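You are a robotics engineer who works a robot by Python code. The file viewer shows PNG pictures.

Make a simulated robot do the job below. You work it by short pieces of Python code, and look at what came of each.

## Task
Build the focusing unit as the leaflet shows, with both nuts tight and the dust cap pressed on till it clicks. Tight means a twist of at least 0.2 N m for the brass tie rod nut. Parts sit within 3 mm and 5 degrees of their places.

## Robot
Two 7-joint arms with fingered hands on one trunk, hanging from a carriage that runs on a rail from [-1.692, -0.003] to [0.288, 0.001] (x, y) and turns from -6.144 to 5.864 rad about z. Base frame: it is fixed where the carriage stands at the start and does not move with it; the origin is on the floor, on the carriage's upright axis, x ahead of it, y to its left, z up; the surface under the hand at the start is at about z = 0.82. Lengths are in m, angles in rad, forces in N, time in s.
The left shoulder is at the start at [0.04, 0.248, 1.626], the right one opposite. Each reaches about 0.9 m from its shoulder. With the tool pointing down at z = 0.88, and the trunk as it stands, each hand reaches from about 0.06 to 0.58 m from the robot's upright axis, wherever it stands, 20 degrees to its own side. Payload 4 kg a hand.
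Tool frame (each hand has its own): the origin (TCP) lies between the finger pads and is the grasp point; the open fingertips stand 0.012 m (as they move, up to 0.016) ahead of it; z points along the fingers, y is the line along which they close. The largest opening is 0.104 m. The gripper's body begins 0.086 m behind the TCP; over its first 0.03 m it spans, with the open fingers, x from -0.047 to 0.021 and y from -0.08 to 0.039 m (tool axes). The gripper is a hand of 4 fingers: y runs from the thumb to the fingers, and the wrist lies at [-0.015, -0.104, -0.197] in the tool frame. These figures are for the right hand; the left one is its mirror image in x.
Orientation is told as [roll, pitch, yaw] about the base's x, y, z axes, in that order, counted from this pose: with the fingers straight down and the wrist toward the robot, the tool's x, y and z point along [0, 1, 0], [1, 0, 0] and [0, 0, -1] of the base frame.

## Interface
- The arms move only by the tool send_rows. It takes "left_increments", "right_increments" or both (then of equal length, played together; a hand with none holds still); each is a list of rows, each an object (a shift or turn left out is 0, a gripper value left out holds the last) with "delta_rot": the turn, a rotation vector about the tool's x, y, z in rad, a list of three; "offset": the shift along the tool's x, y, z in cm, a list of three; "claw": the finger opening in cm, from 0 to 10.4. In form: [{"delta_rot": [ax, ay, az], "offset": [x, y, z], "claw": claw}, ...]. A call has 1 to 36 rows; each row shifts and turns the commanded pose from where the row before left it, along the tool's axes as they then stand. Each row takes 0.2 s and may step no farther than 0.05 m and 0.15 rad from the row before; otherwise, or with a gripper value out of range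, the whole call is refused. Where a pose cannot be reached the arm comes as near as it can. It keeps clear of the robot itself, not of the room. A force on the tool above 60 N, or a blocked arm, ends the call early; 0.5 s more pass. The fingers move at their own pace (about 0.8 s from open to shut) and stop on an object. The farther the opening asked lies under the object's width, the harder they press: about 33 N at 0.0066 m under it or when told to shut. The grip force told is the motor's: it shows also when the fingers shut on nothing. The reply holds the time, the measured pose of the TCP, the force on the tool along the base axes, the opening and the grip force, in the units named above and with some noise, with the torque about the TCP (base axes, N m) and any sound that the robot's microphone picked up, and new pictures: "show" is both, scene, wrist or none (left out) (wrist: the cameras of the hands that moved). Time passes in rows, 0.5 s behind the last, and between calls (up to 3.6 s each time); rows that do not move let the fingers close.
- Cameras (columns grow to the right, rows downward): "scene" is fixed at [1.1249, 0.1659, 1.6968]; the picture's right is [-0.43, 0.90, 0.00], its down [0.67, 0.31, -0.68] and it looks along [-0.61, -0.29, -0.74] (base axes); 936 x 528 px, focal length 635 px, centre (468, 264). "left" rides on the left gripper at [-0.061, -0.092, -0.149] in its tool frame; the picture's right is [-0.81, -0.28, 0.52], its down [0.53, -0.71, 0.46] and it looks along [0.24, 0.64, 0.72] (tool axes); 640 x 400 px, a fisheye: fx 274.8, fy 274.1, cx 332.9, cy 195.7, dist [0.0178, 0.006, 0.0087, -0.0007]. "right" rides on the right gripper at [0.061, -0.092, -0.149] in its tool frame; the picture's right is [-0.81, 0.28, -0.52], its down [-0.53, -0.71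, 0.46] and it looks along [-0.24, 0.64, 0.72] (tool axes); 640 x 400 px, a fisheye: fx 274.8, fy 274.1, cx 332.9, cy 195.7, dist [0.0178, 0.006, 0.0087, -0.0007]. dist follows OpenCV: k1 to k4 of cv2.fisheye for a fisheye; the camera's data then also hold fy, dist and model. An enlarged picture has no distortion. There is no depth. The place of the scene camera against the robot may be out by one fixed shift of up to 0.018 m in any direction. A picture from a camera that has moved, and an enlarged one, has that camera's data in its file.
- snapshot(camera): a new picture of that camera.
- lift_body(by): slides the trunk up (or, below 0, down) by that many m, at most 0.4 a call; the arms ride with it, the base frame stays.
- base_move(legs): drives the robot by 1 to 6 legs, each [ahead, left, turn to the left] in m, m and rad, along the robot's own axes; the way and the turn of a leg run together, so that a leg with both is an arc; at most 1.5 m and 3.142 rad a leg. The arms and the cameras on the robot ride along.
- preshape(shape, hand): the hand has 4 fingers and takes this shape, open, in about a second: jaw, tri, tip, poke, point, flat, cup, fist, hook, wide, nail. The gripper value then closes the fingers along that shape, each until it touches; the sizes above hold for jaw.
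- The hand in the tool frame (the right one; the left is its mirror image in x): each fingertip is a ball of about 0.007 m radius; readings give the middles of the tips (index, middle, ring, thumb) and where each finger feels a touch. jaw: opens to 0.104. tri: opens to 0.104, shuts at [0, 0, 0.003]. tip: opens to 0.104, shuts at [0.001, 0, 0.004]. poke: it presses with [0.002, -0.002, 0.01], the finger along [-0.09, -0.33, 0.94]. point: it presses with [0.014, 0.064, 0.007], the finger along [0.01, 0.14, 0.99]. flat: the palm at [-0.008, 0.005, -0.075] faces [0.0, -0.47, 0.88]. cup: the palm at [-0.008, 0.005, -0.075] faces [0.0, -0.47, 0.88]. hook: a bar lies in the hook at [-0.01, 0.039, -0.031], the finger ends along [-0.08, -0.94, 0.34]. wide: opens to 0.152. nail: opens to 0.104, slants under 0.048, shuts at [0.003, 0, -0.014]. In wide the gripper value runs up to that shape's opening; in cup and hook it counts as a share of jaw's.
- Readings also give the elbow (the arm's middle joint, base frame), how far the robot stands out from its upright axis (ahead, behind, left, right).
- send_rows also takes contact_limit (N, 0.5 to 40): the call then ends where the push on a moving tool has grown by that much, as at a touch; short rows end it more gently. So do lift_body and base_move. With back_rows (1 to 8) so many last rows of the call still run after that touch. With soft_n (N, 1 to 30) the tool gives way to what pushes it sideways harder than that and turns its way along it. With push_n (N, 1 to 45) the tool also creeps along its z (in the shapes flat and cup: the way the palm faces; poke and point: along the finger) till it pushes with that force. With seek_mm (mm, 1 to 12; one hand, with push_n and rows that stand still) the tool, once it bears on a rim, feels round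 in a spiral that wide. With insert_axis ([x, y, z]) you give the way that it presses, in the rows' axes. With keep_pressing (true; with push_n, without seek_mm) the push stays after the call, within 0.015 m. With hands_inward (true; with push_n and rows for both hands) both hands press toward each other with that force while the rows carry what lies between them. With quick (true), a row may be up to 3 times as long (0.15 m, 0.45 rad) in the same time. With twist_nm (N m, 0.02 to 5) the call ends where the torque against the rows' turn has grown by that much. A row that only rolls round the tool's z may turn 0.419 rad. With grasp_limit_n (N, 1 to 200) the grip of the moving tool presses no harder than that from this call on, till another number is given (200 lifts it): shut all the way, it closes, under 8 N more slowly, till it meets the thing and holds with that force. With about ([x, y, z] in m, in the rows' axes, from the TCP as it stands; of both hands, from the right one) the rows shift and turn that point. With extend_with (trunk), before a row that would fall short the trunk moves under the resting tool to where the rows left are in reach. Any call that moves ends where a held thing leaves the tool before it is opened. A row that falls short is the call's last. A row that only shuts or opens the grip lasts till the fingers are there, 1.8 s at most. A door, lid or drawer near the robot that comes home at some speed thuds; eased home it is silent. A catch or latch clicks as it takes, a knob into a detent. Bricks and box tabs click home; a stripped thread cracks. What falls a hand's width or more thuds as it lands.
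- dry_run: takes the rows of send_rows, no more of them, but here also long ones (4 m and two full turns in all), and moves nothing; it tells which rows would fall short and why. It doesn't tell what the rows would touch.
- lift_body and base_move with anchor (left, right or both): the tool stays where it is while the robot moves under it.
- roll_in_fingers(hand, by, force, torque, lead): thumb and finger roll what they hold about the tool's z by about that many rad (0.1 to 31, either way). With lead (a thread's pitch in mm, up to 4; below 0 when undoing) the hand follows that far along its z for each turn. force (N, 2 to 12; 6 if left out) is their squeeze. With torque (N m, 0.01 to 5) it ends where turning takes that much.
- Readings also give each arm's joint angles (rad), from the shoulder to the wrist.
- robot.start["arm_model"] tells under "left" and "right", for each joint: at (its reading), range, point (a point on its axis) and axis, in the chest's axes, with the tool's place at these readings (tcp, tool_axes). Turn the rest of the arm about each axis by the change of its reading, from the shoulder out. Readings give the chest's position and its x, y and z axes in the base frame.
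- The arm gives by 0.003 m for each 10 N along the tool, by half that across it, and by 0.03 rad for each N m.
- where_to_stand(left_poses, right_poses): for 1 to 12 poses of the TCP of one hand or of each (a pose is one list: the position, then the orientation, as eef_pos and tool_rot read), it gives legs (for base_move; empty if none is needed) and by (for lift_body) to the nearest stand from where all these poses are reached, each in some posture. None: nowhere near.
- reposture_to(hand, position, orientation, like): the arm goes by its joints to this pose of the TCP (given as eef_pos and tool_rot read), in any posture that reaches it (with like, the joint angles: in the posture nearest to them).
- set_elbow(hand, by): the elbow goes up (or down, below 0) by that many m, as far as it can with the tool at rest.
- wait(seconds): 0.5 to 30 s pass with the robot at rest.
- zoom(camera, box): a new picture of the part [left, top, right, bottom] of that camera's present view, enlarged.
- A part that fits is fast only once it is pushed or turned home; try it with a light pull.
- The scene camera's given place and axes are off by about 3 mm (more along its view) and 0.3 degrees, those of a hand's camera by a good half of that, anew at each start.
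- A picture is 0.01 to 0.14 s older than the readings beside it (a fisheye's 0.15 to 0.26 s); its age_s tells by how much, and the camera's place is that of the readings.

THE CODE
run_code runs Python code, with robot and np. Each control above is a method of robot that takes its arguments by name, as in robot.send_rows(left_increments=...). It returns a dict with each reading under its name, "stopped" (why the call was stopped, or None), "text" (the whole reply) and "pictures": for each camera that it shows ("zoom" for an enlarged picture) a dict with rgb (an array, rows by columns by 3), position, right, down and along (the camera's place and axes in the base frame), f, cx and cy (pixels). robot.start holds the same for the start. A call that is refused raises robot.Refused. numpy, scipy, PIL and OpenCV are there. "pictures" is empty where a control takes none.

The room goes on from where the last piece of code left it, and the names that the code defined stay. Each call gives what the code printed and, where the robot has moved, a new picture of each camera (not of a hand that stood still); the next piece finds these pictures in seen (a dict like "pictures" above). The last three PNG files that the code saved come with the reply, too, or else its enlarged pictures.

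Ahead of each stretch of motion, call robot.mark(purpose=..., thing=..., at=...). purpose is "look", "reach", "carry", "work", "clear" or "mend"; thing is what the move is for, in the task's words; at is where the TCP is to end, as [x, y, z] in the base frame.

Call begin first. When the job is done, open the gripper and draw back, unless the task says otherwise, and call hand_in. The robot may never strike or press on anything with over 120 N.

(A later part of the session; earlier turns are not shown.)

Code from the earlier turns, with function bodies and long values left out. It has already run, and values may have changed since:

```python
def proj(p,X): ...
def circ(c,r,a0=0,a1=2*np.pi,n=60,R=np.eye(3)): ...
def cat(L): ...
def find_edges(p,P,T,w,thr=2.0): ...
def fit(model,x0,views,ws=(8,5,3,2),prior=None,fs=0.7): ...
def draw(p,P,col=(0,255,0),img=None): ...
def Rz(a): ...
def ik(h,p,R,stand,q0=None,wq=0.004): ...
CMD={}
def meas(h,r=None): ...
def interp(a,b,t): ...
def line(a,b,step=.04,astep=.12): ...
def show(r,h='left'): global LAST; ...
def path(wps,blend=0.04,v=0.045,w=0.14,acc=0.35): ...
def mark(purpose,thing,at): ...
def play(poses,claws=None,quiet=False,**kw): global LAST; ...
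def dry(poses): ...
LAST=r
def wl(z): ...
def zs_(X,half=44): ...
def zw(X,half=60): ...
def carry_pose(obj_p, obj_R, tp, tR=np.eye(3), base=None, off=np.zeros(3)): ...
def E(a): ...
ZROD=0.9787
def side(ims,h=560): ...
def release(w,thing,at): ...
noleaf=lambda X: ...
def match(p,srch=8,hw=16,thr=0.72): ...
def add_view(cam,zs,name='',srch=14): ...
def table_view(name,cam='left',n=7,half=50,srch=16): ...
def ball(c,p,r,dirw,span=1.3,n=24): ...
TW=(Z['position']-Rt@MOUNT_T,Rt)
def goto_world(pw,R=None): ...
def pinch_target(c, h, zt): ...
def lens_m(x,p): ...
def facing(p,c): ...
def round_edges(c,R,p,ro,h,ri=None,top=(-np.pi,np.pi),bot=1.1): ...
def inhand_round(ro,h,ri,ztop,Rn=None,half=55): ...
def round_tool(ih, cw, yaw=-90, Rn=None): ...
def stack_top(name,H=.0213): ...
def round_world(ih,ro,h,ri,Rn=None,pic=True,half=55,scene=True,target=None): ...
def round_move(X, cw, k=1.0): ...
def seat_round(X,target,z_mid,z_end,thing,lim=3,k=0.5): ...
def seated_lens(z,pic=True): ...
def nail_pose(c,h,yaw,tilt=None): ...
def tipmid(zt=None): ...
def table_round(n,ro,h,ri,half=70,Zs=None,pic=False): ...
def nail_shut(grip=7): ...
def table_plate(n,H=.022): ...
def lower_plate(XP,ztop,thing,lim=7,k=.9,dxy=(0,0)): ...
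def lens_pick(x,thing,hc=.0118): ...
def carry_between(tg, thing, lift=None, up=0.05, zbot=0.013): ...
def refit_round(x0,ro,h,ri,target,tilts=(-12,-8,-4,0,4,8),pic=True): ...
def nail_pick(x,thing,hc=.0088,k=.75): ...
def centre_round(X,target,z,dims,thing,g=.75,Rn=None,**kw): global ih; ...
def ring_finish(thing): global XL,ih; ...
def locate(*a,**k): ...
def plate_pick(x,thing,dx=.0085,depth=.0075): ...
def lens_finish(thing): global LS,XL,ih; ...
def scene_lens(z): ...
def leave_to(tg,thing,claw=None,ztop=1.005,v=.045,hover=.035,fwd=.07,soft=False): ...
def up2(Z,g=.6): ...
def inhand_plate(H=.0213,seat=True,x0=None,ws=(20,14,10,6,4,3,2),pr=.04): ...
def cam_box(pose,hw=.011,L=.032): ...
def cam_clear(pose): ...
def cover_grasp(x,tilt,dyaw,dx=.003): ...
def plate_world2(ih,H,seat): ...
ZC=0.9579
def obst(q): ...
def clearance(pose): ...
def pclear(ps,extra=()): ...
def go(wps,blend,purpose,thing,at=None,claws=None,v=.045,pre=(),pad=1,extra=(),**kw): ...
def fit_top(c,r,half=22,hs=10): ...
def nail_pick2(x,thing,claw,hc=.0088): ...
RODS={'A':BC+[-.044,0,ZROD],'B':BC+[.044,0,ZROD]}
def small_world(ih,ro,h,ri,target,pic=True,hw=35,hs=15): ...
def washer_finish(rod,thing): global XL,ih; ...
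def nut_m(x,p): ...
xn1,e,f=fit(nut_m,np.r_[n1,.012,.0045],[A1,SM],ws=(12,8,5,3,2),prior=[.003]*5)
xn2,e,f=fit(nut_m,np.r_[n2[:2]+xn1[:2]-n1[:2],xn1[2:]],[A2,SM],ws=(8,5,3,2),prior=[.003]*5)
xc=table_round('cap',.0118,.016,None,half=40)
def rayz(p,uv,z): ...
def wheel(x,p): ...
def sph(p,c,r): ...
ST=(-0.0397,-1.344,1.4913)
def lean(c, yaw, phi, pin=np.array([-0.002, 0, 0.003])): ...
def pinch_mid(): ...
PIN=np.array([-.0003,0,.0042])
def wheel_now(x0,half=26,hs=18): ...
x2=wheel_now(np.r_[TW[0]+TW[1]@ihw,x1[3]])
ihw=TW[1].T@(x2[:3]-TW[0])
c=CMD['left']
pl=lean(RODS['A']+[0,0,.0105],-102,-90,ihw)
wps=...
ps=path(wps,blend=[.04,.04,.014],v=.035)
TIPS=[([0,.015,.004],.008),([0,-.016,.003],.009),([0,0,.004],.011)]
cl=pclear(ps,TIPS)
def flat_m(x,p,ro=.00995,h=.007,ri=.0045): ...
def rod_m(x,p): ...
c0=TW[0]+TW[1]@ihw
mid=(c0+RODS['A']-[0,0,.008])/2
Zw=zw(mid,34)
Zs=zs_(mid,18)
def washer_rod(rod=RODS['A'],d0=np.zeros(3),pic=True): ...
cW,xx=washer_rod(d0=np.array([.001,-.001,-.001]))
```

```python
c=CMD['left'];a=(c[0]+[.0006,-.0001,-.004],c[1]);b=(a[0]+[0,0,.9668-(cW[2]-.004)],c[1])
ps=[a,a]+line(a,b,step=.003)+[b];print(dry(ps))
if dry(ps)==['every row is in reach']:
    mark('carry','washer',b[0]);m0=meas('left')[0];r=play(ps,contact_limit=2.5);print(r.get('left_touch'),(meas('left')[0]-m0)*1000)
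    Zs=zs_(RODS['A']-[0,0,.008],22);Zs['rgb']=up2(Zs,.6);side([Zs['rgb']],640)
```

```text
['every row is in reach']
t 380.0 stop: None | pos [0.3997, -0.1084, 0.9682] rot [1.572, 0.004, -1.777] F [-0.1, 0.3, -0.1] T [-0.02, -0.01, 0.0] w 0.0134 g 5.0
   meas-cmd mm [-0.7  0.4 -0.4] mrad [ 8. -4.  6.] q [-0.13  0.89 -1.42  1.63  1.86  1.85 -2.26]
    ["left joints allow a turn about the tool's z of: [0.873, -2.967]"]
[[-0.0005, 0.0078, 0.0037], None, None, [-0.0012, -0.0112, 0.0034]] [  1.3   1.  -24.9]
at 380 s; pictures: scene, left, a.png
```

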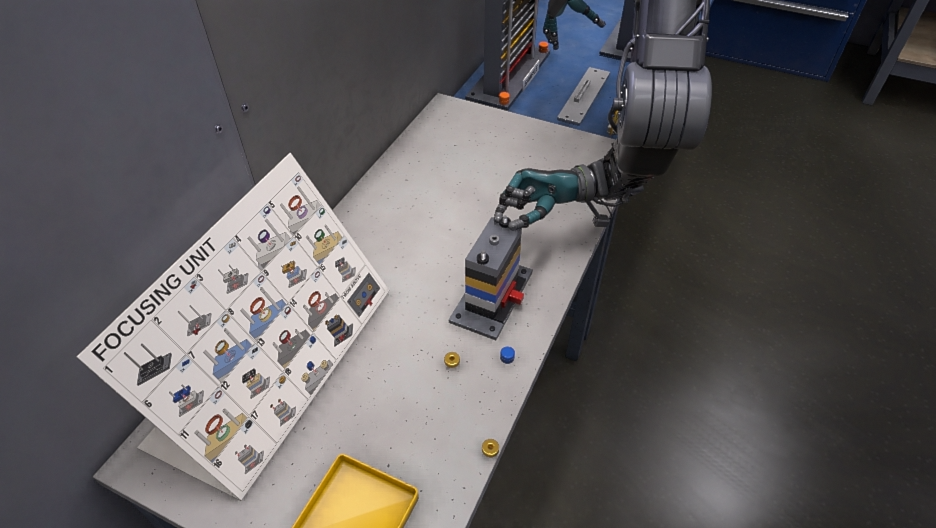

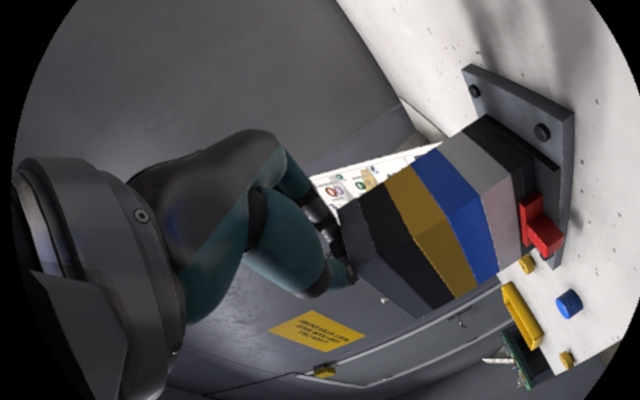

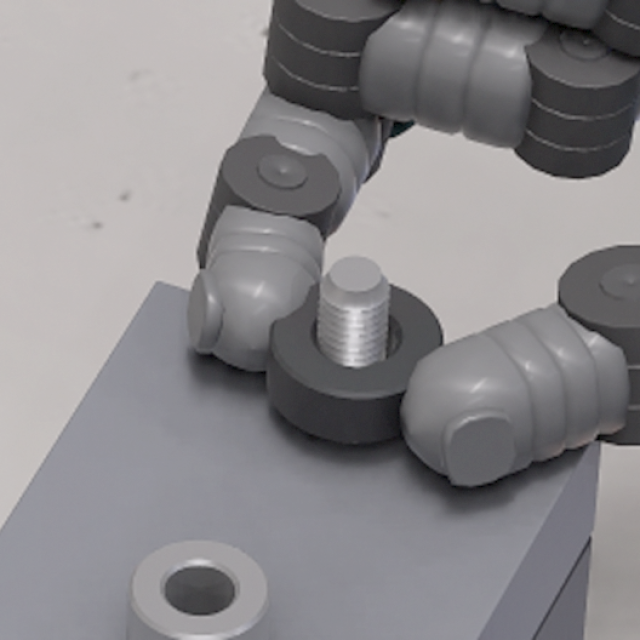

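```python
r=release(3.3,'washer',CMD['left'][0])
Zs=zs_(RODS['A']-[0,0,.008],22);Zs['rgb']=up2(Zs,.6)
cA=np.r_[RODS['A'][:2],ZC+.0035]
x,e,f=fit(flat_m,np.r_[cA,0,0],[Zs],ws=(10,6,4,3,2),prior=[.0005,.0005,.002,.02,.02]);print((x[:3]-cA)*1000,np.degrees(x[3:]),e,f)
Zn=zs_(xn1[:3]-[0,0,.006],15);Zn2=zs_(xn2[:3]-[0,0,.006],15)
side([draw(Zs,flat_m(x,Zs)[0]),Zn['rgb'],Zn2['rgb']],520)
```

```text
t 381.3 stop: None | pos [0.3999, -0.1085, 0.9681] rot [1.572, 0.004, -1.777] F [-0.4, 0.2, -0.6] T [0.0, 0.02, 0.02] w 0.0338 g 0.1
   meas-cmd mm [-0.5  0.3 -0.5] mrad [ 8. -4.  6.] q [-0.13  0.89 -1.43  1.63  1.86  1.85 -2.26]
    ["left joints allow a turn about the tool's z of: [0.873, -2.967]"]
[-0.0287 -0.0402  0.3028] [-0.08   -0.1052] 0.11325579892628039 0.9130434782608695
at 381 s; pictures: scene, left, a.png
```

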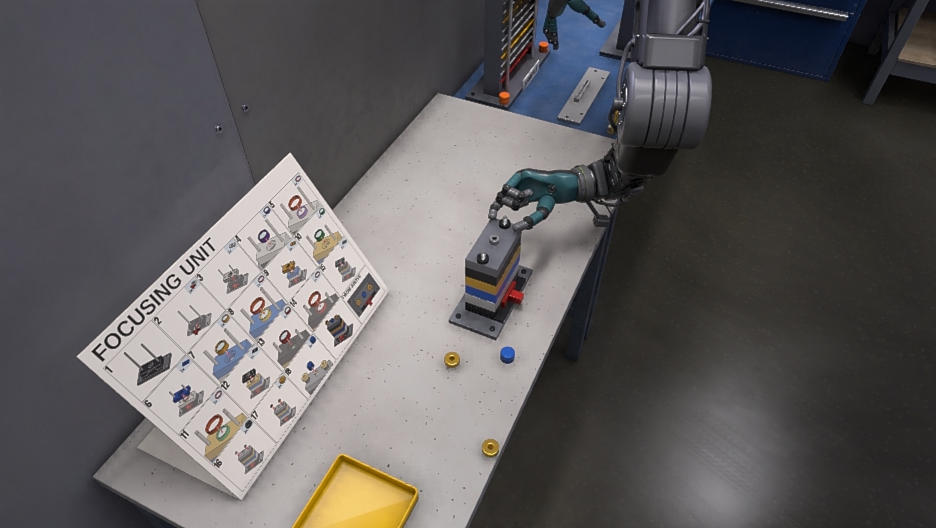

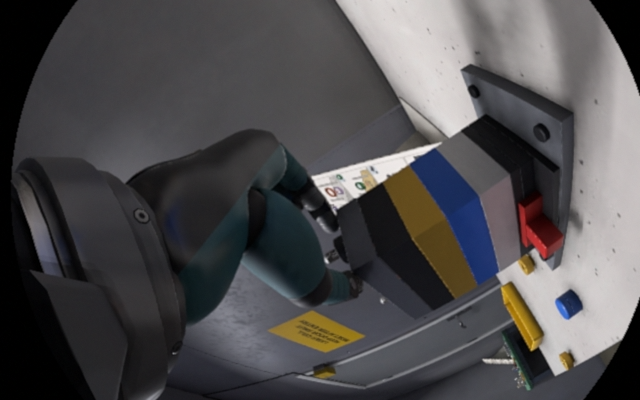

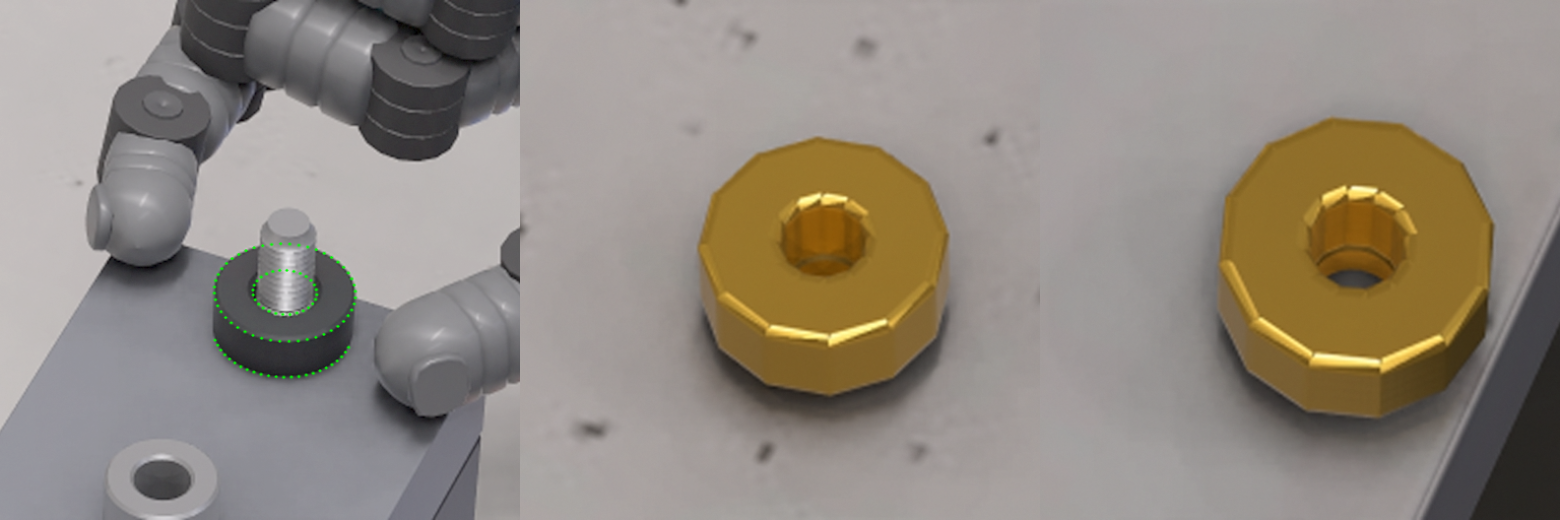

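```python
def poly(c,R_,ph,R=np.eye(3),k=None,n=4):
    k=range(12) if k is None else k;Ps=[];Ts=[]
    for i in k:
        a=ph+i*np.pi/6;v0=R_*np.array([np.cos(a-np.pi/12),np.sin(a-np.pi/12),0]);v1=R_*np.array([np.cos(a+np.pi/12),np.sin(a+np.pi/12),0])
        for t in (np.arange(n)+.7)/(n+.4): Ps.append(v0+(v1-v0)*t);Ts.append((v1-v0)/np.linalg.norm(v1-v0))
    return np.array(c)+np.array(Ps)@R.T,np.array(Ts)@R.T
def nutp(x,p,RN=None,HH=None,tilt=None,ph0=None):
    # x: top middle (3), phase of a flat's normal, circumradius, head height
    R=np.eye(3) if tilt is None else E([tilt[0],tilt[1],0]);a=facing(p,x);ph0=x[3] if ph0 is None else ph0
    k0=int(np.round((a-ph0)/(np.pi/6)));c=np.array(x[:3]);n=R[:,2]
    return cat([poly(c-n*.0006,x[4],x[3],R,range(k0+3,k0+10)),poly(c-n*(x[5]-.0006),x[4],x[3],R,range(k0-2,k0+3)),poly(c-n*.0006,x[4],x[3],R,range(k0-2,k0+3)),circ(c,.0047,n=24,R=R)])
NUT={};ims=[]
for nm,xn,Z in (('1',xn1,Zn),('2',xn2,Zn2)):
    best=None
    for ph in np.radians([0,6,12,18,24]):
        m=lambda x,p:nutp(x,p,ph0=ph)
        x,e,f=fit(m,np.r_[xn[:3],ph,.0128,.010],[Z],ws=(8,6,4,3,2),prior=[.001,.001,.0002,.2,.001,.001]);n=find_edges(Z,*m(x,Z),1.5,1.5)[2].sum()
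        if best is None or n>best[0]: best=(n,x,e,f)
    n,x,e,f=best;NUT[nm]=x;print(nm,x[:3].round(4),'phase',np.degrees(x[3]).round(1),'R',x[4].round(5),'H',x[5].round(5),n,round(e,2));ims.append(draw(Z,nutp(x,Z)[0]))
side(ims)
qn=np.array(LAST['left_joint angles']);qq=np.array([0,1.2,-1.4,1.2,.6,.8,.5])
for nm,c_ in (('nut1',np.r_[xn1[:2],.828]),('nut2',np.r_[xn2[:2],.828]),('cap',np.r_[xc[:2],.828]),('A',RODS['A']),('B',RODS['B'])):
    for yaw in (-120,-105,-90,-75,-60,-30):
        q,e,el,mg=ik('left',*lean(c_,yaw,0,PIN),ST,qq);print(nm,yaw,q.round(2),round(e*1000,1),el.round(2),round(mg,2))
```

```text
1 [ 0.6059 -0.1134  0.8318] phase 14.1 R 0.01302 H 0.01014 45 0.22
2 [0.7211 0.0058 0.8323] phase 18.3 R 0.01295 H 0.01056 33 0.16
nut1 -120 [ 0.15  1.1  -1.24  0.73 -0.01  0.82  0.78] 0.0 [0.49 0.04 1.32] 0.69
nut1 -105 [ 0.08  1.17 -1.23  0.89  0.26  0.62  0.78] 0.0 [0.5  0.06 1.34] 0.86
nut1 -90 [ 0.01  1.21 -1.2   1.03  0.62  0.45  0.65] 0.0 [0.5  0.07 1.35] 1.0
nut1 -75 [-0.08  1.24 -1.12  1.15  1.16  0.33  0.32] 0.0 [0.5  0.08 1.36] 1.07
nut1 -60 [-0.06  1.26 -1.17  1.25  1.92  0.34 -0.2 ] 0.1 [0.5  0.08 1.36] 0.94
nut1 -30 [-0.54  0.45  0.32  1.38  0.13 -0.48  0.78] 0.0 [0.33 0.17 1.23] 0.61
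nut2 -120 [ 0.08  0.97 -1.22  0.19  0.04  1.1   0.66] 43.5 [0.46 0.05 1.28] 0.15
nut2 -105 [ 0.04  0.95 -1.21  0.19  0.2   1.03  0.79] 32.3 [0.46 0.05 1.28] 0.15
nut2 -90 [ 0.01  0.94 -1.18  0.19  0.32  0.95  0.93] 19.3 [0.45 0.06 1.28] 0.16
nut2 -75 [-0.02  0.93 -1.17  0.21  0.45  0.85  1.06] 5.0 [0.45 0.06 1.27] 0.18
nut2 -60 [-0.12  1.09 -1.19  0.58  0.82  0.58  0.96] 0.0 [0.48 0.09 1.32] 0.55
nut2 -30 [-0.19  1.21 -1.12  0.93  1.97  0.31  0.26] 0.1 [0.49 0.1  1.35] 0.89
cap -120 [-0.06  1.24 -1.27  1.02  0.33  0.72  0.47] 0.0 [0.5  0.08 1.36] 0.98
cap -105 [-0.12  1.27 -1.28  1.12  0.68  0.62  0.38] 0.0 [0.5  0.09 1.37] 1.04
cap -90 [-0.15  1.3  -1.28  1.22  1.08  0.56  0.21] 0.0 [0.51 0.09 1.37] 1.0
cap -75 [-0.18  1.31 -1.27  1.31  1.52  0.54  0.01] 0.0 [0.51 0.1  1.38] 0.97
cap -60 [-0.18  1.31 -1.27  1.4   1.95  0.57 -0.19] 0.1 [0.51 0.1  1.38] 0.91
cap -30 [-0.15  1.3  -1.27  1.52  2.63  0.73 -0.39] 0.1 [0.51 0.09 1.38] 0.23
A -120 [ 0.04  1.72 -1.32  2.04  1.12  0.23 -0.23] 0.1 [0.53 0.08 1.51] 0.48
A -105 [-0.05  1.72 -1.29  2.09  1.81  0.36 -0.71] 0.1 [0.53 0.08 1.51] 0.42
A -90 [-0.11  1.71 -1.27  2.15  2.16  0.54 -0.86] 0.1 [0.53 0.08 1.5 ] 0.36
A -75 [-0.11  1.67 -1.28  2.2   2.4   0.72 -0.9 ] 0.1 [0.53 0.08 1.49] 0.31
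A -60 [-0.08  1.62 -1.3   2.25  2.59  0.9  -0.87] 0.2 [0.53 0.08 1.48] 0.27
A -30 [-1.08  0.69  0.07  2.29  2.81  1.05 -1.54] 3.6 [0.37 0.26 1.35] 0.05
B -120 [ 0.01  1.73 -1.25  1.8   0.5   0.39  0.43] 0.0 [0.53 0.08 1.51] 0.71
B -105 [ 0.03  1.75 -1.32  1.87  1.12  0.35  0.03] 0.0 [0.53 0.08 1.52] 0.64
B -90 [-0.01  1.76 -1.31  1.95  1.74  0.4  -0.37] 0.1 [0.53 0.08 1.52] 0.57
B -75 [-0.1   1.75 -1.25  2.02  2.18  0.53 -0.58] 0.1 [0.53 0.08 1.52] 0.5
B -60 [-0.14  1.73 -1.21  2.08  2.5   0.68 -0.66] 0.2 [0.53 0.08 1.51] 0.37
B -30 [-0.25  1.66 -1.09  2.14  2.81  0.98 -0.53] 16.4 [0.53 0.08 1.49] 0.05
at 381 s; pictures: a.png
```

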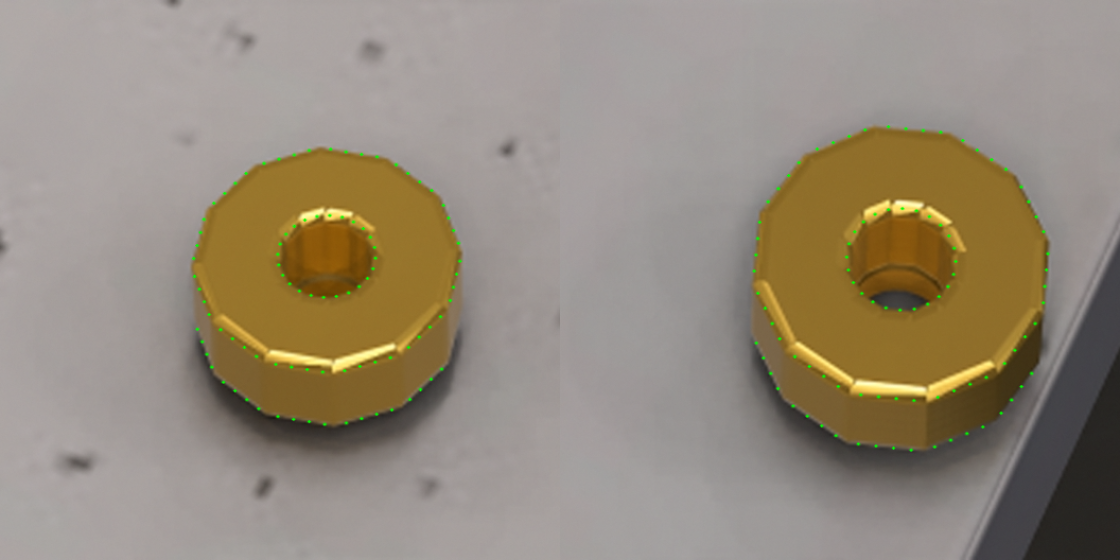

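```python
ZP=.8278;c=CMD['left']
G=lean(np.r_[NUT['1'][:2],ZP],-105.9,0,PIN);hov=(G[0]+[0,0,.022],G[1])
wps=[c,(c[0]+[0,0,.042],c[1]),(np.r_[.52,-.10,1.025],interp(c,G,.55)[1]),(np.r_[.598,-.111,.965],interp(c,G,.95)[1]),(hov[0]+[0,0,.035],hov[1]),hov]
pre=[(c[0]+[0,0,.004],c[1])];wps[0]=pre[0]
ps=pre+path(wps,blend=[.02,.04,.04,.03],v=.042);print(np.array([p[0] for p in ps]).round(3))
OT=[([0,.026,.005],.008),([0,-.026,.003],.009)]
cl=pclear(ps,OT);print(cl,dry(ps+[G]))
if cl[0][3:].min()>10 and dry(ps+[G])==['every row is in reach']:
    try: r=go(wps,[.02,.04,.04,.03],'reach','brass tie rod nut',at=G[0],pre=pre,v=.042,pad=3,extra=OT,claws=[None]*4+[3.7]*(len(ps)-1))
    finally: pass
    print(r['left_fingertips']);locate()
```

```text
[[ 0.4   -0.109  0.973]
 [ 0.4   -0.109  0.985]
 [ 0.407 -0.108  1.008]
 [ 0.425 -0.107  1.014]
 [ 0.444 -0.106  1.016]
 [ 0.463 -0.104  1.018]
 [ 0.482 -0.103  1.02 ]
 [ 0.501 -0.102  1.021]
 [ 0.519 -0.102  1.017]
 [ 0.537 -0.103  1.01 ]
 [ 0.554 -0.105  0.999]
 [ 0.571 -0.107  0.986]
 [ 0.587 -0.11   0.967]
 [ 0.601 -0.112  0.933]
 [ 0.605 -0.113  0.894]
 [ 0.606 -0.114  0.867]
 [ 0.606 -0.114  0.854]]
[[  6  14  18  25  32  34  24  21  24  34  43  52  62  66  66  67  67]
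 [223 228 235 230 226 222 221 219 215 209 202 195 184 165 146 133 127]] ['every row is in reach']
20 ['every row is in reach']
 clear [ 6 14 18 25 32 34 24 21 24 34 43 52 62 66 66 67 67 67 67 67] 127
t 385.6 stop: None | pos [0.6081, -0.112, 0.8541] rot [0.006, 0.006, -1.843] F [-0.5, -0.5, -0.5] T [0.0, 0.03, 0.0] w 0.0372 g 0.0
   meas-cmd mm [1.9 1.5 0.1] mrad [ 4. -7.  5.] q [-0.12  1.23 -0.96  1.01  0.1   0.58  0.86]
    ["left joints allow a turn about the tool's z of: [1.222, -4.538]"]
[[-0.0004, 0.0261, 0.0043], [0.0078, -0.0039, -0.0473], [0.0243, -0.0072, -0.0565], [0.0004, -0.027, 0.0027]]
  loc n 98 sd 0.04 res 0.16 | tcp world-read [ 1.4 -0.8 -0.9] world-cmd [ 3.3  0.7 -0.8] rot-cmd mrad [ 2. -6.  6.]
at 386 s; pictures: scene, left, a.png
```

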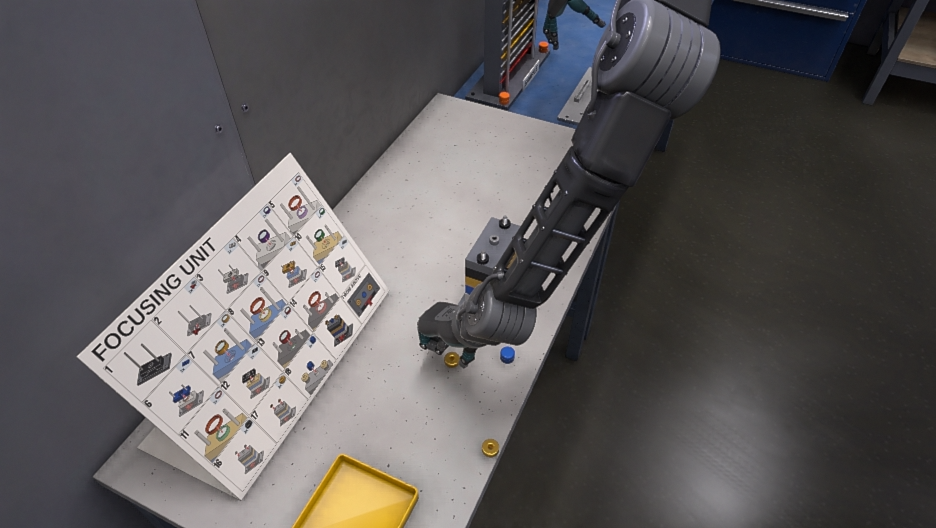

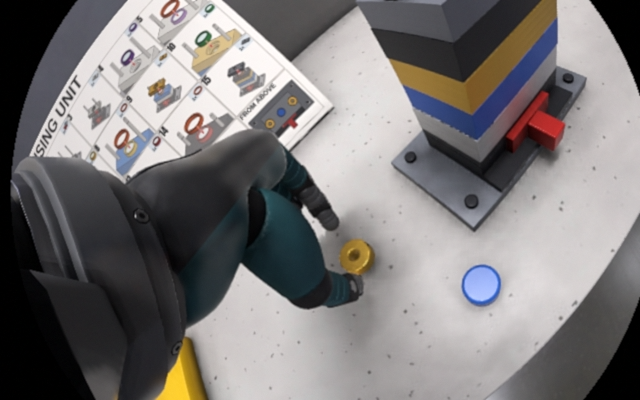

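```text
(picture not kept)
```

```python
def nut_fit(x0,hw=34,hs=17,pic=True,pt=.0005,pp=.002,N=1,ws=(10,6,4,3,2)):
    # x: top middle, phase, tilt(2)
    x0=np.array(x0,float);Zw=zw(x0[:3]-[0,0,.005],hw);Zs=zs_(x0[:3]-[0,0,.005],hs)
    m=lambda x,p:nutp(np.r_[x[:4],.013,.0102],p,tilt=x[4:6],ph0=x0[3])
    best=None;rng=np.random.default_rng(0)
    for i in range(N):
        xs=x0+(rng.normal(size=6)*np.r_[[.0006]*3,.04,pt*.4,pt*.4] if i else 0)
        x,e,f=fit(m,xs,[Zw,Zs],ws=ws,prior=[pp]*3+[.1,pt,pt]);n=sum(find_edges(p,*m(x,p),1.5,1.5)[2].sum() for p in (Zw,Zs))
        if best is None or n>best[0]: best=(n,x,e,f)
    n,x,e,f=best;print('  nut',x[:3].round(4),'phase',np.degrees(x[3]).round(1),'tilt',np.degrees(x[4:]).round(2),n,round(e,2),round(f,2))
    if pic: side([draw(Z,m(x,Z)[0]) for Z in (Zw,Zs)],600)
    return x
def tip_pick(cw,yaw,thing,claw,grip,tol=(.001,.0016,.0011)):
    G=lean(cw,yaw,0,np.array([-.0003,0,.0036]));c=CMD['left']
    mark('reach',thing,G[0]);ps=path([c,G],v=.012)+[G,G];play(ps,claws=[claw]*len(ps));locate()
    e=cw-pinch_mid();et=TW[1].T@e;print('  off tool mm',(et*1000).round(1))
    if (np.abs(et)>tol).any():
        c=CMD['left'];a=(c[0]+.8*e,c[1]);play([a,a,a]);locate();e=cw-pinch_mid();et=TW[1].T@e;print('  off tool mm',(et*1000).round(1))
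        if (np.abs(et)>np.array(tol)*1.3).any(): return False
    r=play([CMD['left']],claws=[0],grasp_limit_n=grip);print(r['left_fingertips'],r.get('left_touch'));locate();return True
XN=nut_fit(np.r_[NUT['1'][:4],0,0],N=3)
ok=tip_pick(np.r_[XN[:2],.8276],np.degrees(XN[3])-120,'brass tie rod nut',3.7,7)
XN=nut_fit(XN,pt=.03,N=4)
```

```text
nut [ 0.6066 -0.1131  0.8329] phase 14.0 tilt [-0.  0.] 80 0.25 0.92
t 386.9 stop: None | pos [0.6035, -0.113, 0.8324] rot [0.0, 0.0, -1.852] F [0.2, 0.2, 0.8] T [-0.02, 0.04, 0.01] w 0.0374 g 0.1
   meas-cmd mm [-3.4  0.2  1.2] mrad [ 0.  0. -3.] q [-0.06  1.14 -0.99  0.89  0.04  0.63  0.87]
    ["left joints allow a turn about the tool's z of: [0.698, -4.014]"]
  loc n 84 sd 0.03 res 0.21 | tcp world-read [ 2.8 -1.1 -1.8] world-cmd [-0.6 -0.9 -0.6] rot-cmd mrad [-2.  2. -1.]
  off tool mm [ 0.3 -1.  -0.5]
t 387.8 stop: None | pos [0.6035, -0.1133, 0.8328] rot [0.0, -0.002, -1.852] F [-0.6, -0.3, 2.2] T [-0.02, 0.02, -0.04] w 0.0193 g 3.3
   meas-cmd mm [-2.8  0.8  2.2] mrad [-0. -1. -2.] q [-0.06  1.14 -0.99  0.89  0.04  0.63  0.87]
    ["left joints allow a turn about the tool's z of: [0.698, -4.014]"]
[[0.0002, 0.0183, 0.0043], [0.0078, -0.0039, -0.0473], [0.0243, -0.0072, -0.0565], [0.0, -0.0188, 0.003]] [[-0.0025, 0.0165, 0.0097], None, None, [0.001, -0.0124, 0.0033]]
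  loc n 98 sd 0.03 res 0.2 | tcp world-read [ 2.7 -0.7 -2.1] world-cmd [-0.1  0.1  0.2] rot-cmd mrad [ 0. -0.  0.]
  nut [ 0.6066 -0.1138  0.8336] phase 13.8 tilt [ 5.43 -4.71] 36 0.41 0.82
at 388 s; pictures: scene, left, a.png
```

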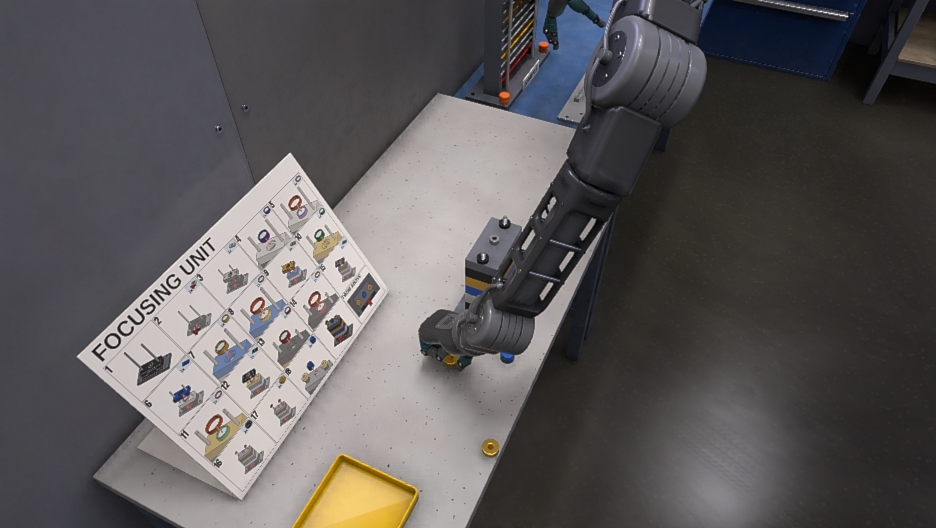

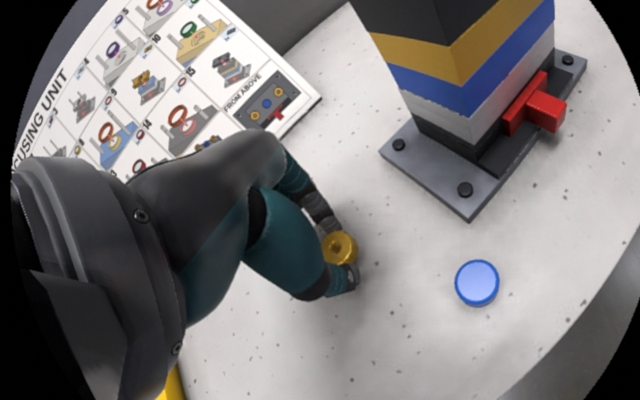

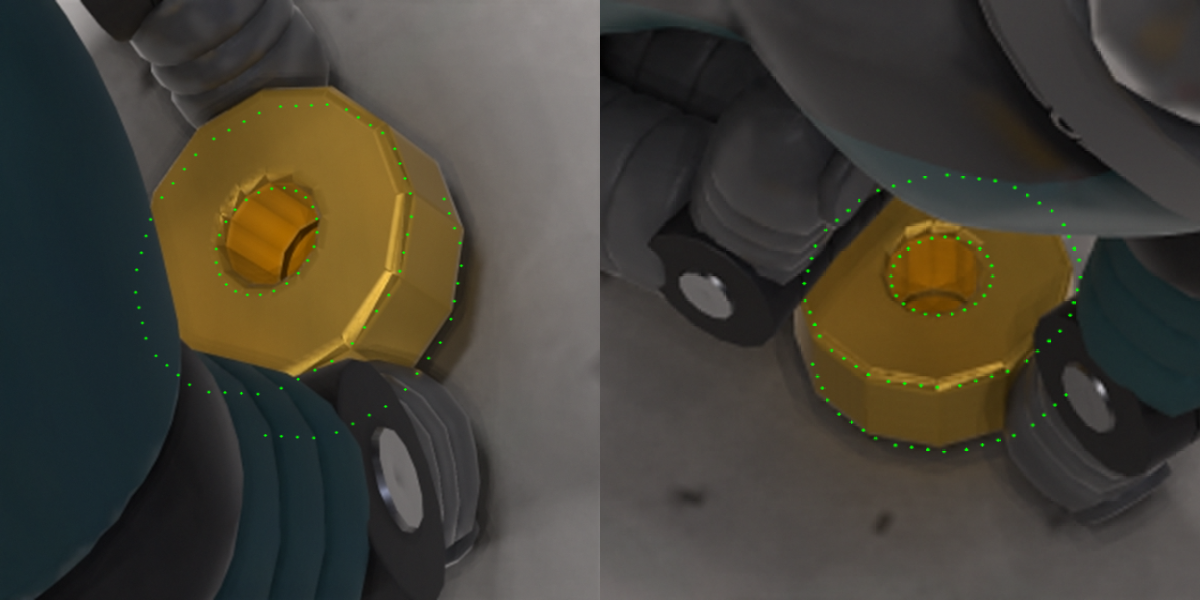

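```python
def nut_fit2(x0,hw=34,hs=17,pic=True,N=16,spread=(.001,.06,.08),views='ws'):
    x0=np.array(x0,float);Zw=zw(x0[:3]-[0,0,.005],hw);Zs=zs_(x0[:3]-[0,0,.005],hs)
    V=[Z for Z,k in ((Zw,'w'),(Zs,'s')) if k in views]
    m=lambda x,p:nutp(np.r_[x[:4],.013,.0102],p,tilt=x[4:6],ph0=x0[3])
    def score(x):
        s=0
        for p in V:
            Pp,T=m(x,p);e,n,ok=find_edges(p,Pp,T,2,1.5);d=np.abs(((proj(p,Pp)-e)*n).sum(1));s+=(ok*np.exp(-.5*(d/1.0)**2)).sum()
        return s
    out=[];rng=np.random.default_rng(0)
    for i in range(N):
        xs=x0+(rng.normal(size=6)*np.r_[[spread[0]]*3,spread[1],spread[2],spread[2]] if i else 0)
        x,e,f=fit(m,xs,V,ws=(16,10,6,4,3,2),prior=[.003]*3+[.15,.15,.15]);out.append((score(x),x))
    out.sort(key=lambda t:-t[0])
    for s,x in out[:3]: print('  nut',x[:3].round(4),'phase',np.degrees(x[3]).round(1),'tilt',np.degrees(x[4:]).round(2),round(s,1))
    x=out[0][1];print('  in hand',(TW[1].T@(x[:3]-TW[0])*1000).round(2))
    if pic: side([draw(Z,m(x,Z)[0]) for Z in (Zw,Zs)],600)
    return x
locate();XN=nut_fit2(np.r_[.6066,-.1142,.833,np.radians(14),.06,0])
```

```text
loc n 97 sd 0.03 res 0.18 | tcp world-read [ 2.7 -0.7 -2.1] world-cmd [0. 0. 0.] rot-cmd mrad [ 0. -0. -0.]
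  nut [ 0.606  -0.1149  0.833 ] phase 13.3 tilt [ 0.89 -1.44] 52.5
  nut [ 0.6059 -0.1149  0.8331] phase 14.0 tilt [ 0.89 -1.52] 50.2
  nut [ 0.606  -0.115   0.8331] phase 12.9 tilt [ 1.47 -1.6 ] 49.1
  in hand [ 0.07  0.99 -2.32]
at 388 s; pictures: a.png
```

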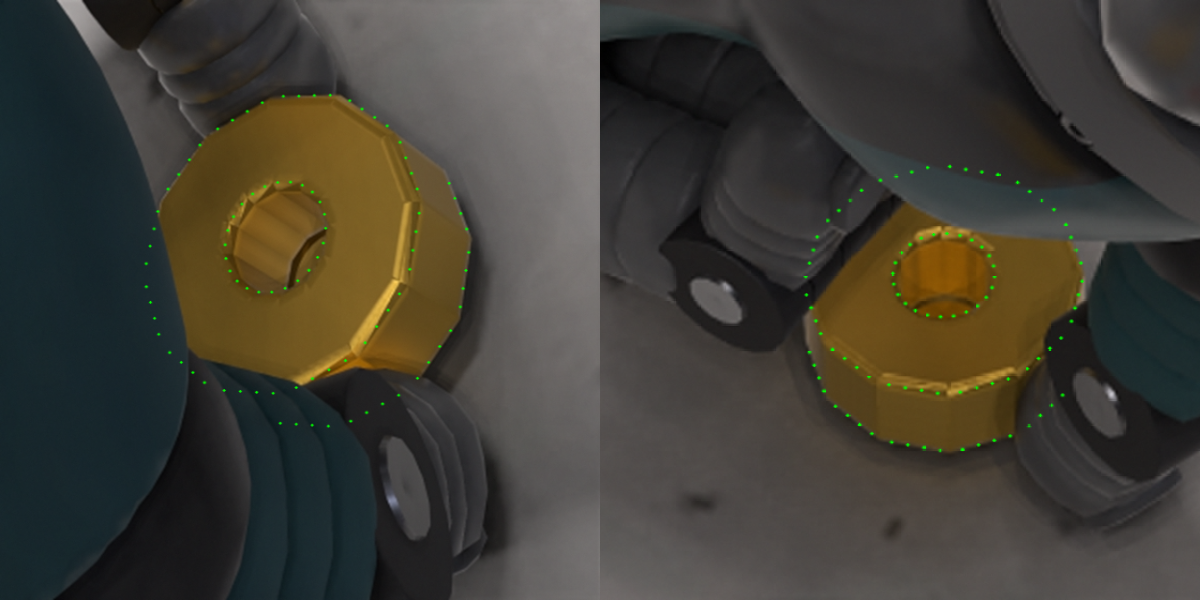

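```python
def hold_nut(X):
    global ihn,RN,PHN
    ihn=TW[1].T@(X[:3]-TW[0]);RN=TW[1].T@E([X[4],X[5],0])@Rz(X[3])
def nut_guess():
    R=TW[1]@RN;n=R[:,2];a=[-np.arcsin(n[1]),np.arctan2(n[0],n[2])];Q=E([a[0],a[1],0]).T@R
    return np.r_[TW[0]+TW[1]@ihn,np.arctan2(Q[1,0],Q[0,0]),a]
hold_nut(XN);c=CMD['left']
tg=lean(RODS['B']+[0,0,.0205],-103,0,ihn)
pre=[(c[0]+[0,0,.006],c[1]),(c[0]+[0,0,.016],c[1])];s=pre[-1]
wps=[s,(s[0]+[-.005,0,.09],s[1]),(np.r_[.56,-.111,1.018],interp(s,tg,.7)[1]),(tg[0]+[0,0,.020],tg[1]),tg]
r=go(wps,[.04,.03,.012],'carry','brass tie rod nut',pre=pre,v=.038,pad=3);print(r['left_fingertips'],r.get('left_touch'));locate()
XN=nut_fit2(nut_guess(),N=10,spread=(.0006,.04,.04));print('to rod mm',((XN[:3]-RODS['B'])*1000).round(2))
```

```text
14 ['every row is in reach']
 clear [67 67 67 65 68 65 69 69 48 36 30 30 30 30] 119
t 390.8 stop: None | pos [0.4918, -0.1083, 0.9991] rot [-0.001, 0.003, -1.801] F [-0.7, -0.7, -0.3] T [0.01, -0.01, 0.01] w 0.0201 g 6.9
   meas-cmd mm [-2.4  1.1  2.2] mrad [ 3.  0. -3.] q [-0.19  1.81 -1.15  1.93  1.3   0.4  -0.08]
    ["left joints allow a turn about the tool's z of: [2.094, -1.047]"]
[[-0.0008, 0.0173, 0.0043], [0.0078, -0.003, -0.0576], [0.0251, -0.0053, -0.0647], [0.0006, -0.0175, 0.003]] [[-0.0016, 0.0131, 0.0042], None, None, [0.0003, -0.0109, 0.0033]]
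  loc n 349 sd 0.04 res 0.18 | tcp world-read [ 1.8 -0.7 -3.3] world-cmd [-0.6  0.5 -1.1] rot-cmd mrad [ 1.  1. -2.]
  nut [ 0.4934 -0.1101  0.9983] phase 13.6 tilt [0.86 0.27] 72.5
  nut [ 0.4934 -0.11    0.9983] phase 13.6 tilt [0.79 0.29] 62.4
  nut [ 0.4934 -0.1101  0.9983] phase 13.4 tilt [0.92 0.25] 60.8
  in hand [ 0.06  1.11 -2.46]
to rod mm [-0.62  0.36 19.58]
at 391 s; pictures: scene, left, a.png
```

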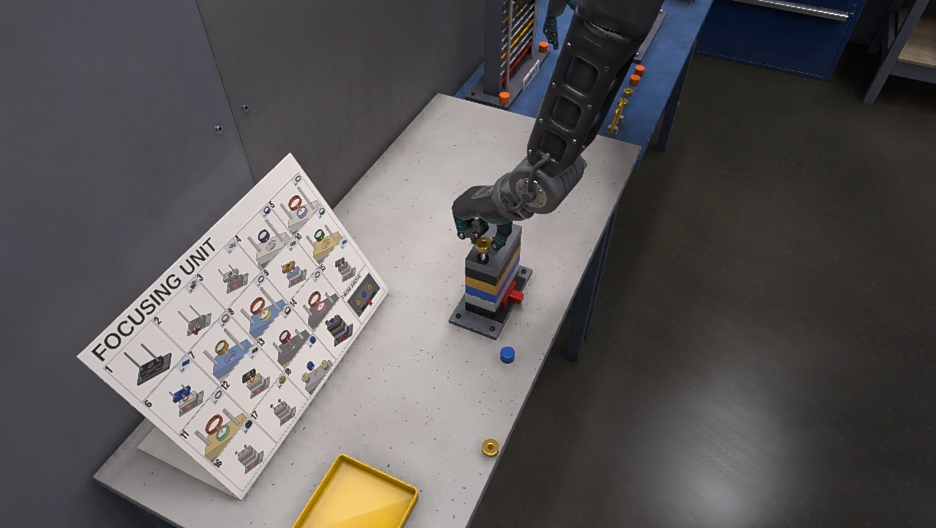

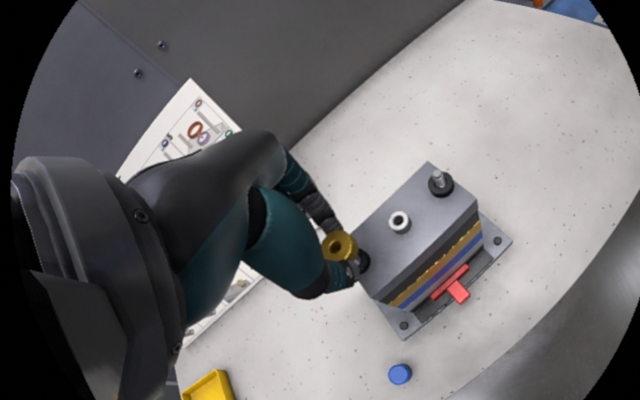

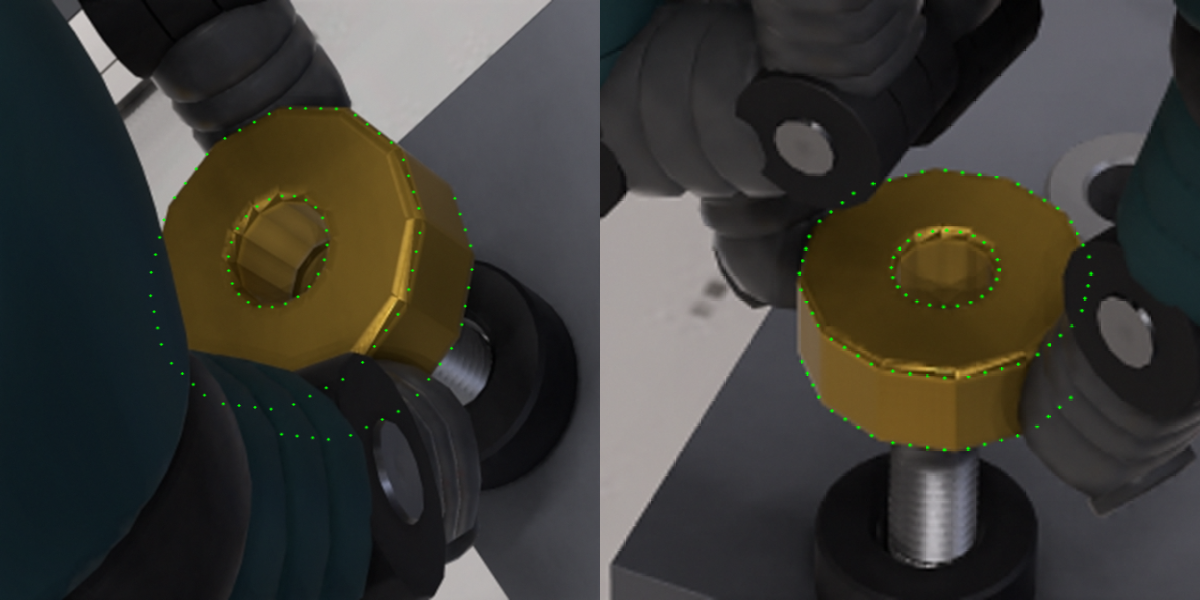

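```python
def nut_down(X,rod,lim=3,zend=.9805):
    hold_nut(X);t=X[:2]+.85*(rod[:2]-X[:2])
    a=carry_pose(X[:3],E([X[4]*.8,X[5]*.8,0]),np.r_[t,ZROD+.017]);b=(a[0]+[0,0,zend-(ZROD+.017)],a[1])
    ps=[a,a]+line(a,b,step=.0015)+[b];print(dry(ps));mark('carry','brass tie rod nut',b[0])
    r=play(ps,contact_limit=lim)
    if r['stopped']: CMD['left']=(np.r_[b[0][:2],meas('left')[0][2]-.002],b[1])
    print(r.get('left_touch'));locate();X=nut_fit2(nut_guess(),N=8,spread=(.0006,.04,.04));print('to rod mm',((X[:3]-rod)*1000).round(2));return X
XN=nut_down(XN,RODS['B'])
```

```text
['every row is in reach']
t 393.9 stop: stopped in row 13 (left hand): the force on the tool changed by as much as was asked; the commanded pose now lies on the row's line, as far along as the tool got | pos [0.4935, -0.1089, 0.985] rot [0.008, -0.009, -1.801] F [-0.2, -0.1, 0.6] T [-0.04, 0.01, -0.01] w 0.0215 g 7.5
   meas-cmd mm [-0.6  0.4  7. ] mrad [-0. -3. -1.] q [-0.19  1.77 -1.15  1.89  1.3   0.4  -0.1 ]
    ["left joints allow a turn about the tool's z of: [4.363, -1.047]", "stopped in row 13 (left hand): the force on the tool changed by as much as was asked; the commanded pose now lies on the row's line, as far along as the tool got"]
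[[-0.0015, 0.0125, 0.0038], None, None, [-0.0017, -0.012, 0.0036]]
  loc n 344 sd 0.05 res 0.19 | tcp world-read [ 1.8 -0.9 -2.2] world-cmd [ 1.2 -0.5 -0.2] rot-cmd mrad [-1. -2.  0.]
  nut [ 0.4941 -0.1104  0.986 ] phase 14.3 tilt [0.05 0.02] 70.5
  nut [ 0.4941 -0.1104  0.986 ] phase 14.2 tilt [0.05 0.09] 70.2
  nut [ 0.4941 -0.1104  0.986 ] phase 14.1 tilt [0.03 0.1 ] 68.8
  in hand [-1.07  0.93 -3.16]
to rod mm [ 0.06 -0.01  7.31]
at 394 s; pictures: scene, left, a.png
```

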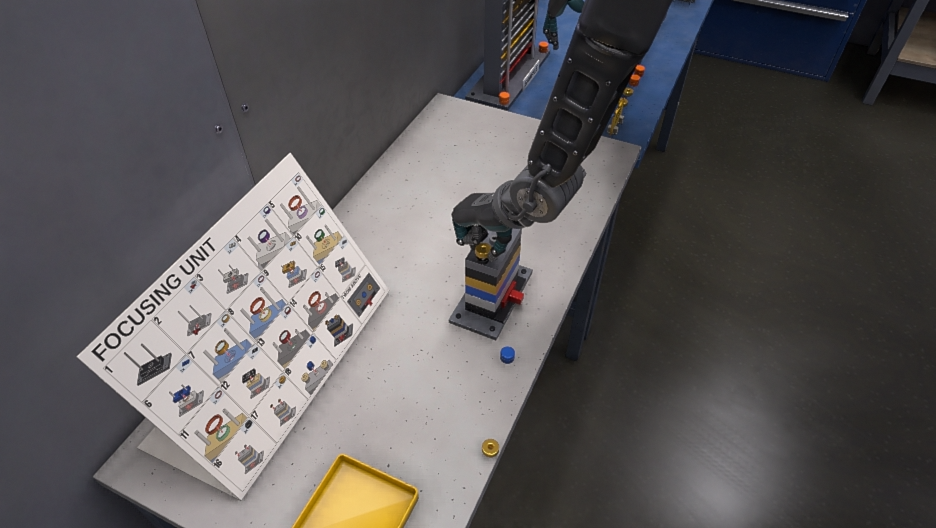

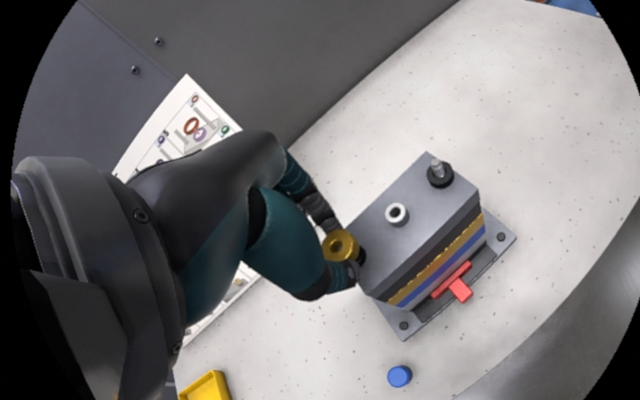

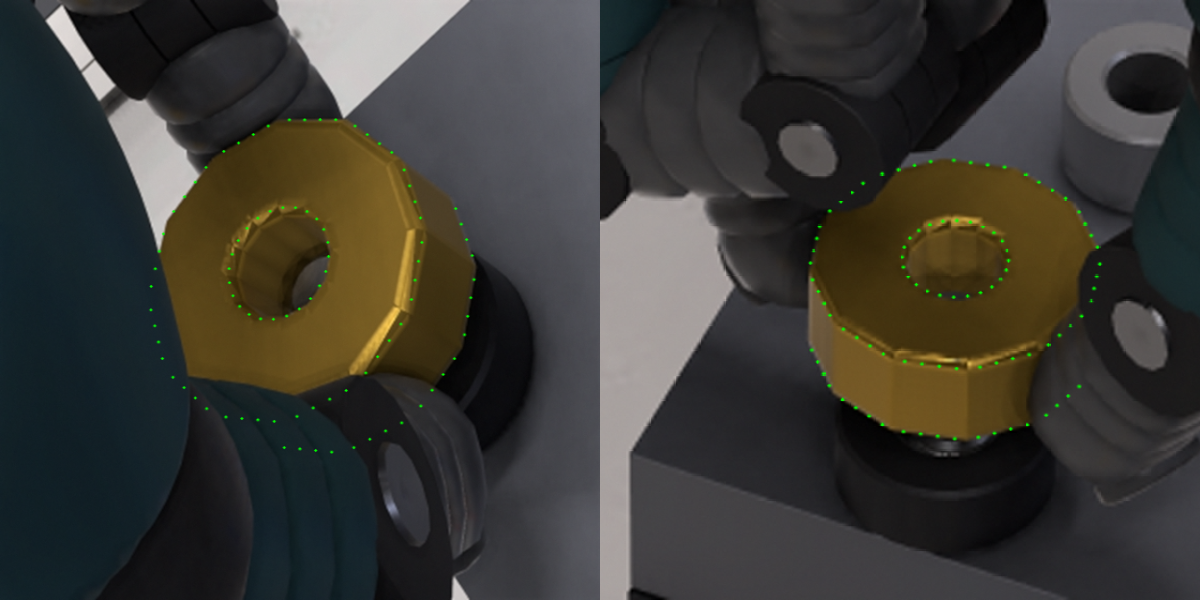

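```python
mark('work','brass tie rod nut',CMD['left'][0]-[0,0,.006])
z_0=XN[2];r=robot.roll_in_fingers(hand='left',by=6.3,force=6,torque=0.26,lead=1.25);show(r)
print([l for l in r['text'].split('\n') if not l.startswith(('right_','trunk','robot x','stands','chest'))])
locate();XN=nut_fit2(np.r_[RODS['B'][:2],z_0-.001,XN[3],0,0],N=14,spread=(.0006,.2,.01));print('sank mm',(z_0-XN[2])*1000)
```

```text
t 414.4 stop: None | pos [0.4927, -0.1083, 0.9823] rot [0.008, -0.009, -1.801] F [0.3, 0.4, -0.5] T [-0.03, 0.02, -0.03] w 0.0292 g 0.0
['time_s: 414.4', 'left_eef_pos: [0.4927, -0.1083, 0.9823]', 'left_tool_rot: [0.008, -0.009, -1.801]', 'left_force: [0.3, 0.4, -0.5]', 'left_torque: [-0.03, 0.02, -0.03]', 'left_width: 0.0292', 'left_gripper_force: 0.0', 'left_shape: tip', 'left_fingertips: [[-0.0009, 0.0216, 0.0054], [0.0077, -0.0031, -0.0512], [0.025, -0.0048, -0.0583], [0.0, -0.0215, 0.0028]]', 'left_joint angles: [-0.192, 1.761, -1.148, 1.883, 1.297, 0.403, -0.101]', 'left_elbow: [0.5314, 0.0702, 1.5246]', 'fingers rolled: 6.283', 'strokes: 10']
  loc n 304 sd 0.05 res 0.2 | tcp world-read [ 2.7 -1.3 -0.9] world-cmd [ 0.1  0.2 -1.5] rot-cmd mrad [ 1. -1.  0.]
  nut [ 0.494  -0.1104  0.9846] phase 2.9 tilt [0.06 0.02] 87.8
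  nut [ 0.494  -0.1104  0.9845] phase 3.1 tilt [-0.   -0.03] 81.8
  nut [ 0.494  -0.1104  0.9846] phase 3.0 tilt [0.01 0.06] 81.7
  in hand [-1.13  1.15 -3.21]
sank mm 1.4461525857635271
at 414 s; pictures: scene, left, a.png
```

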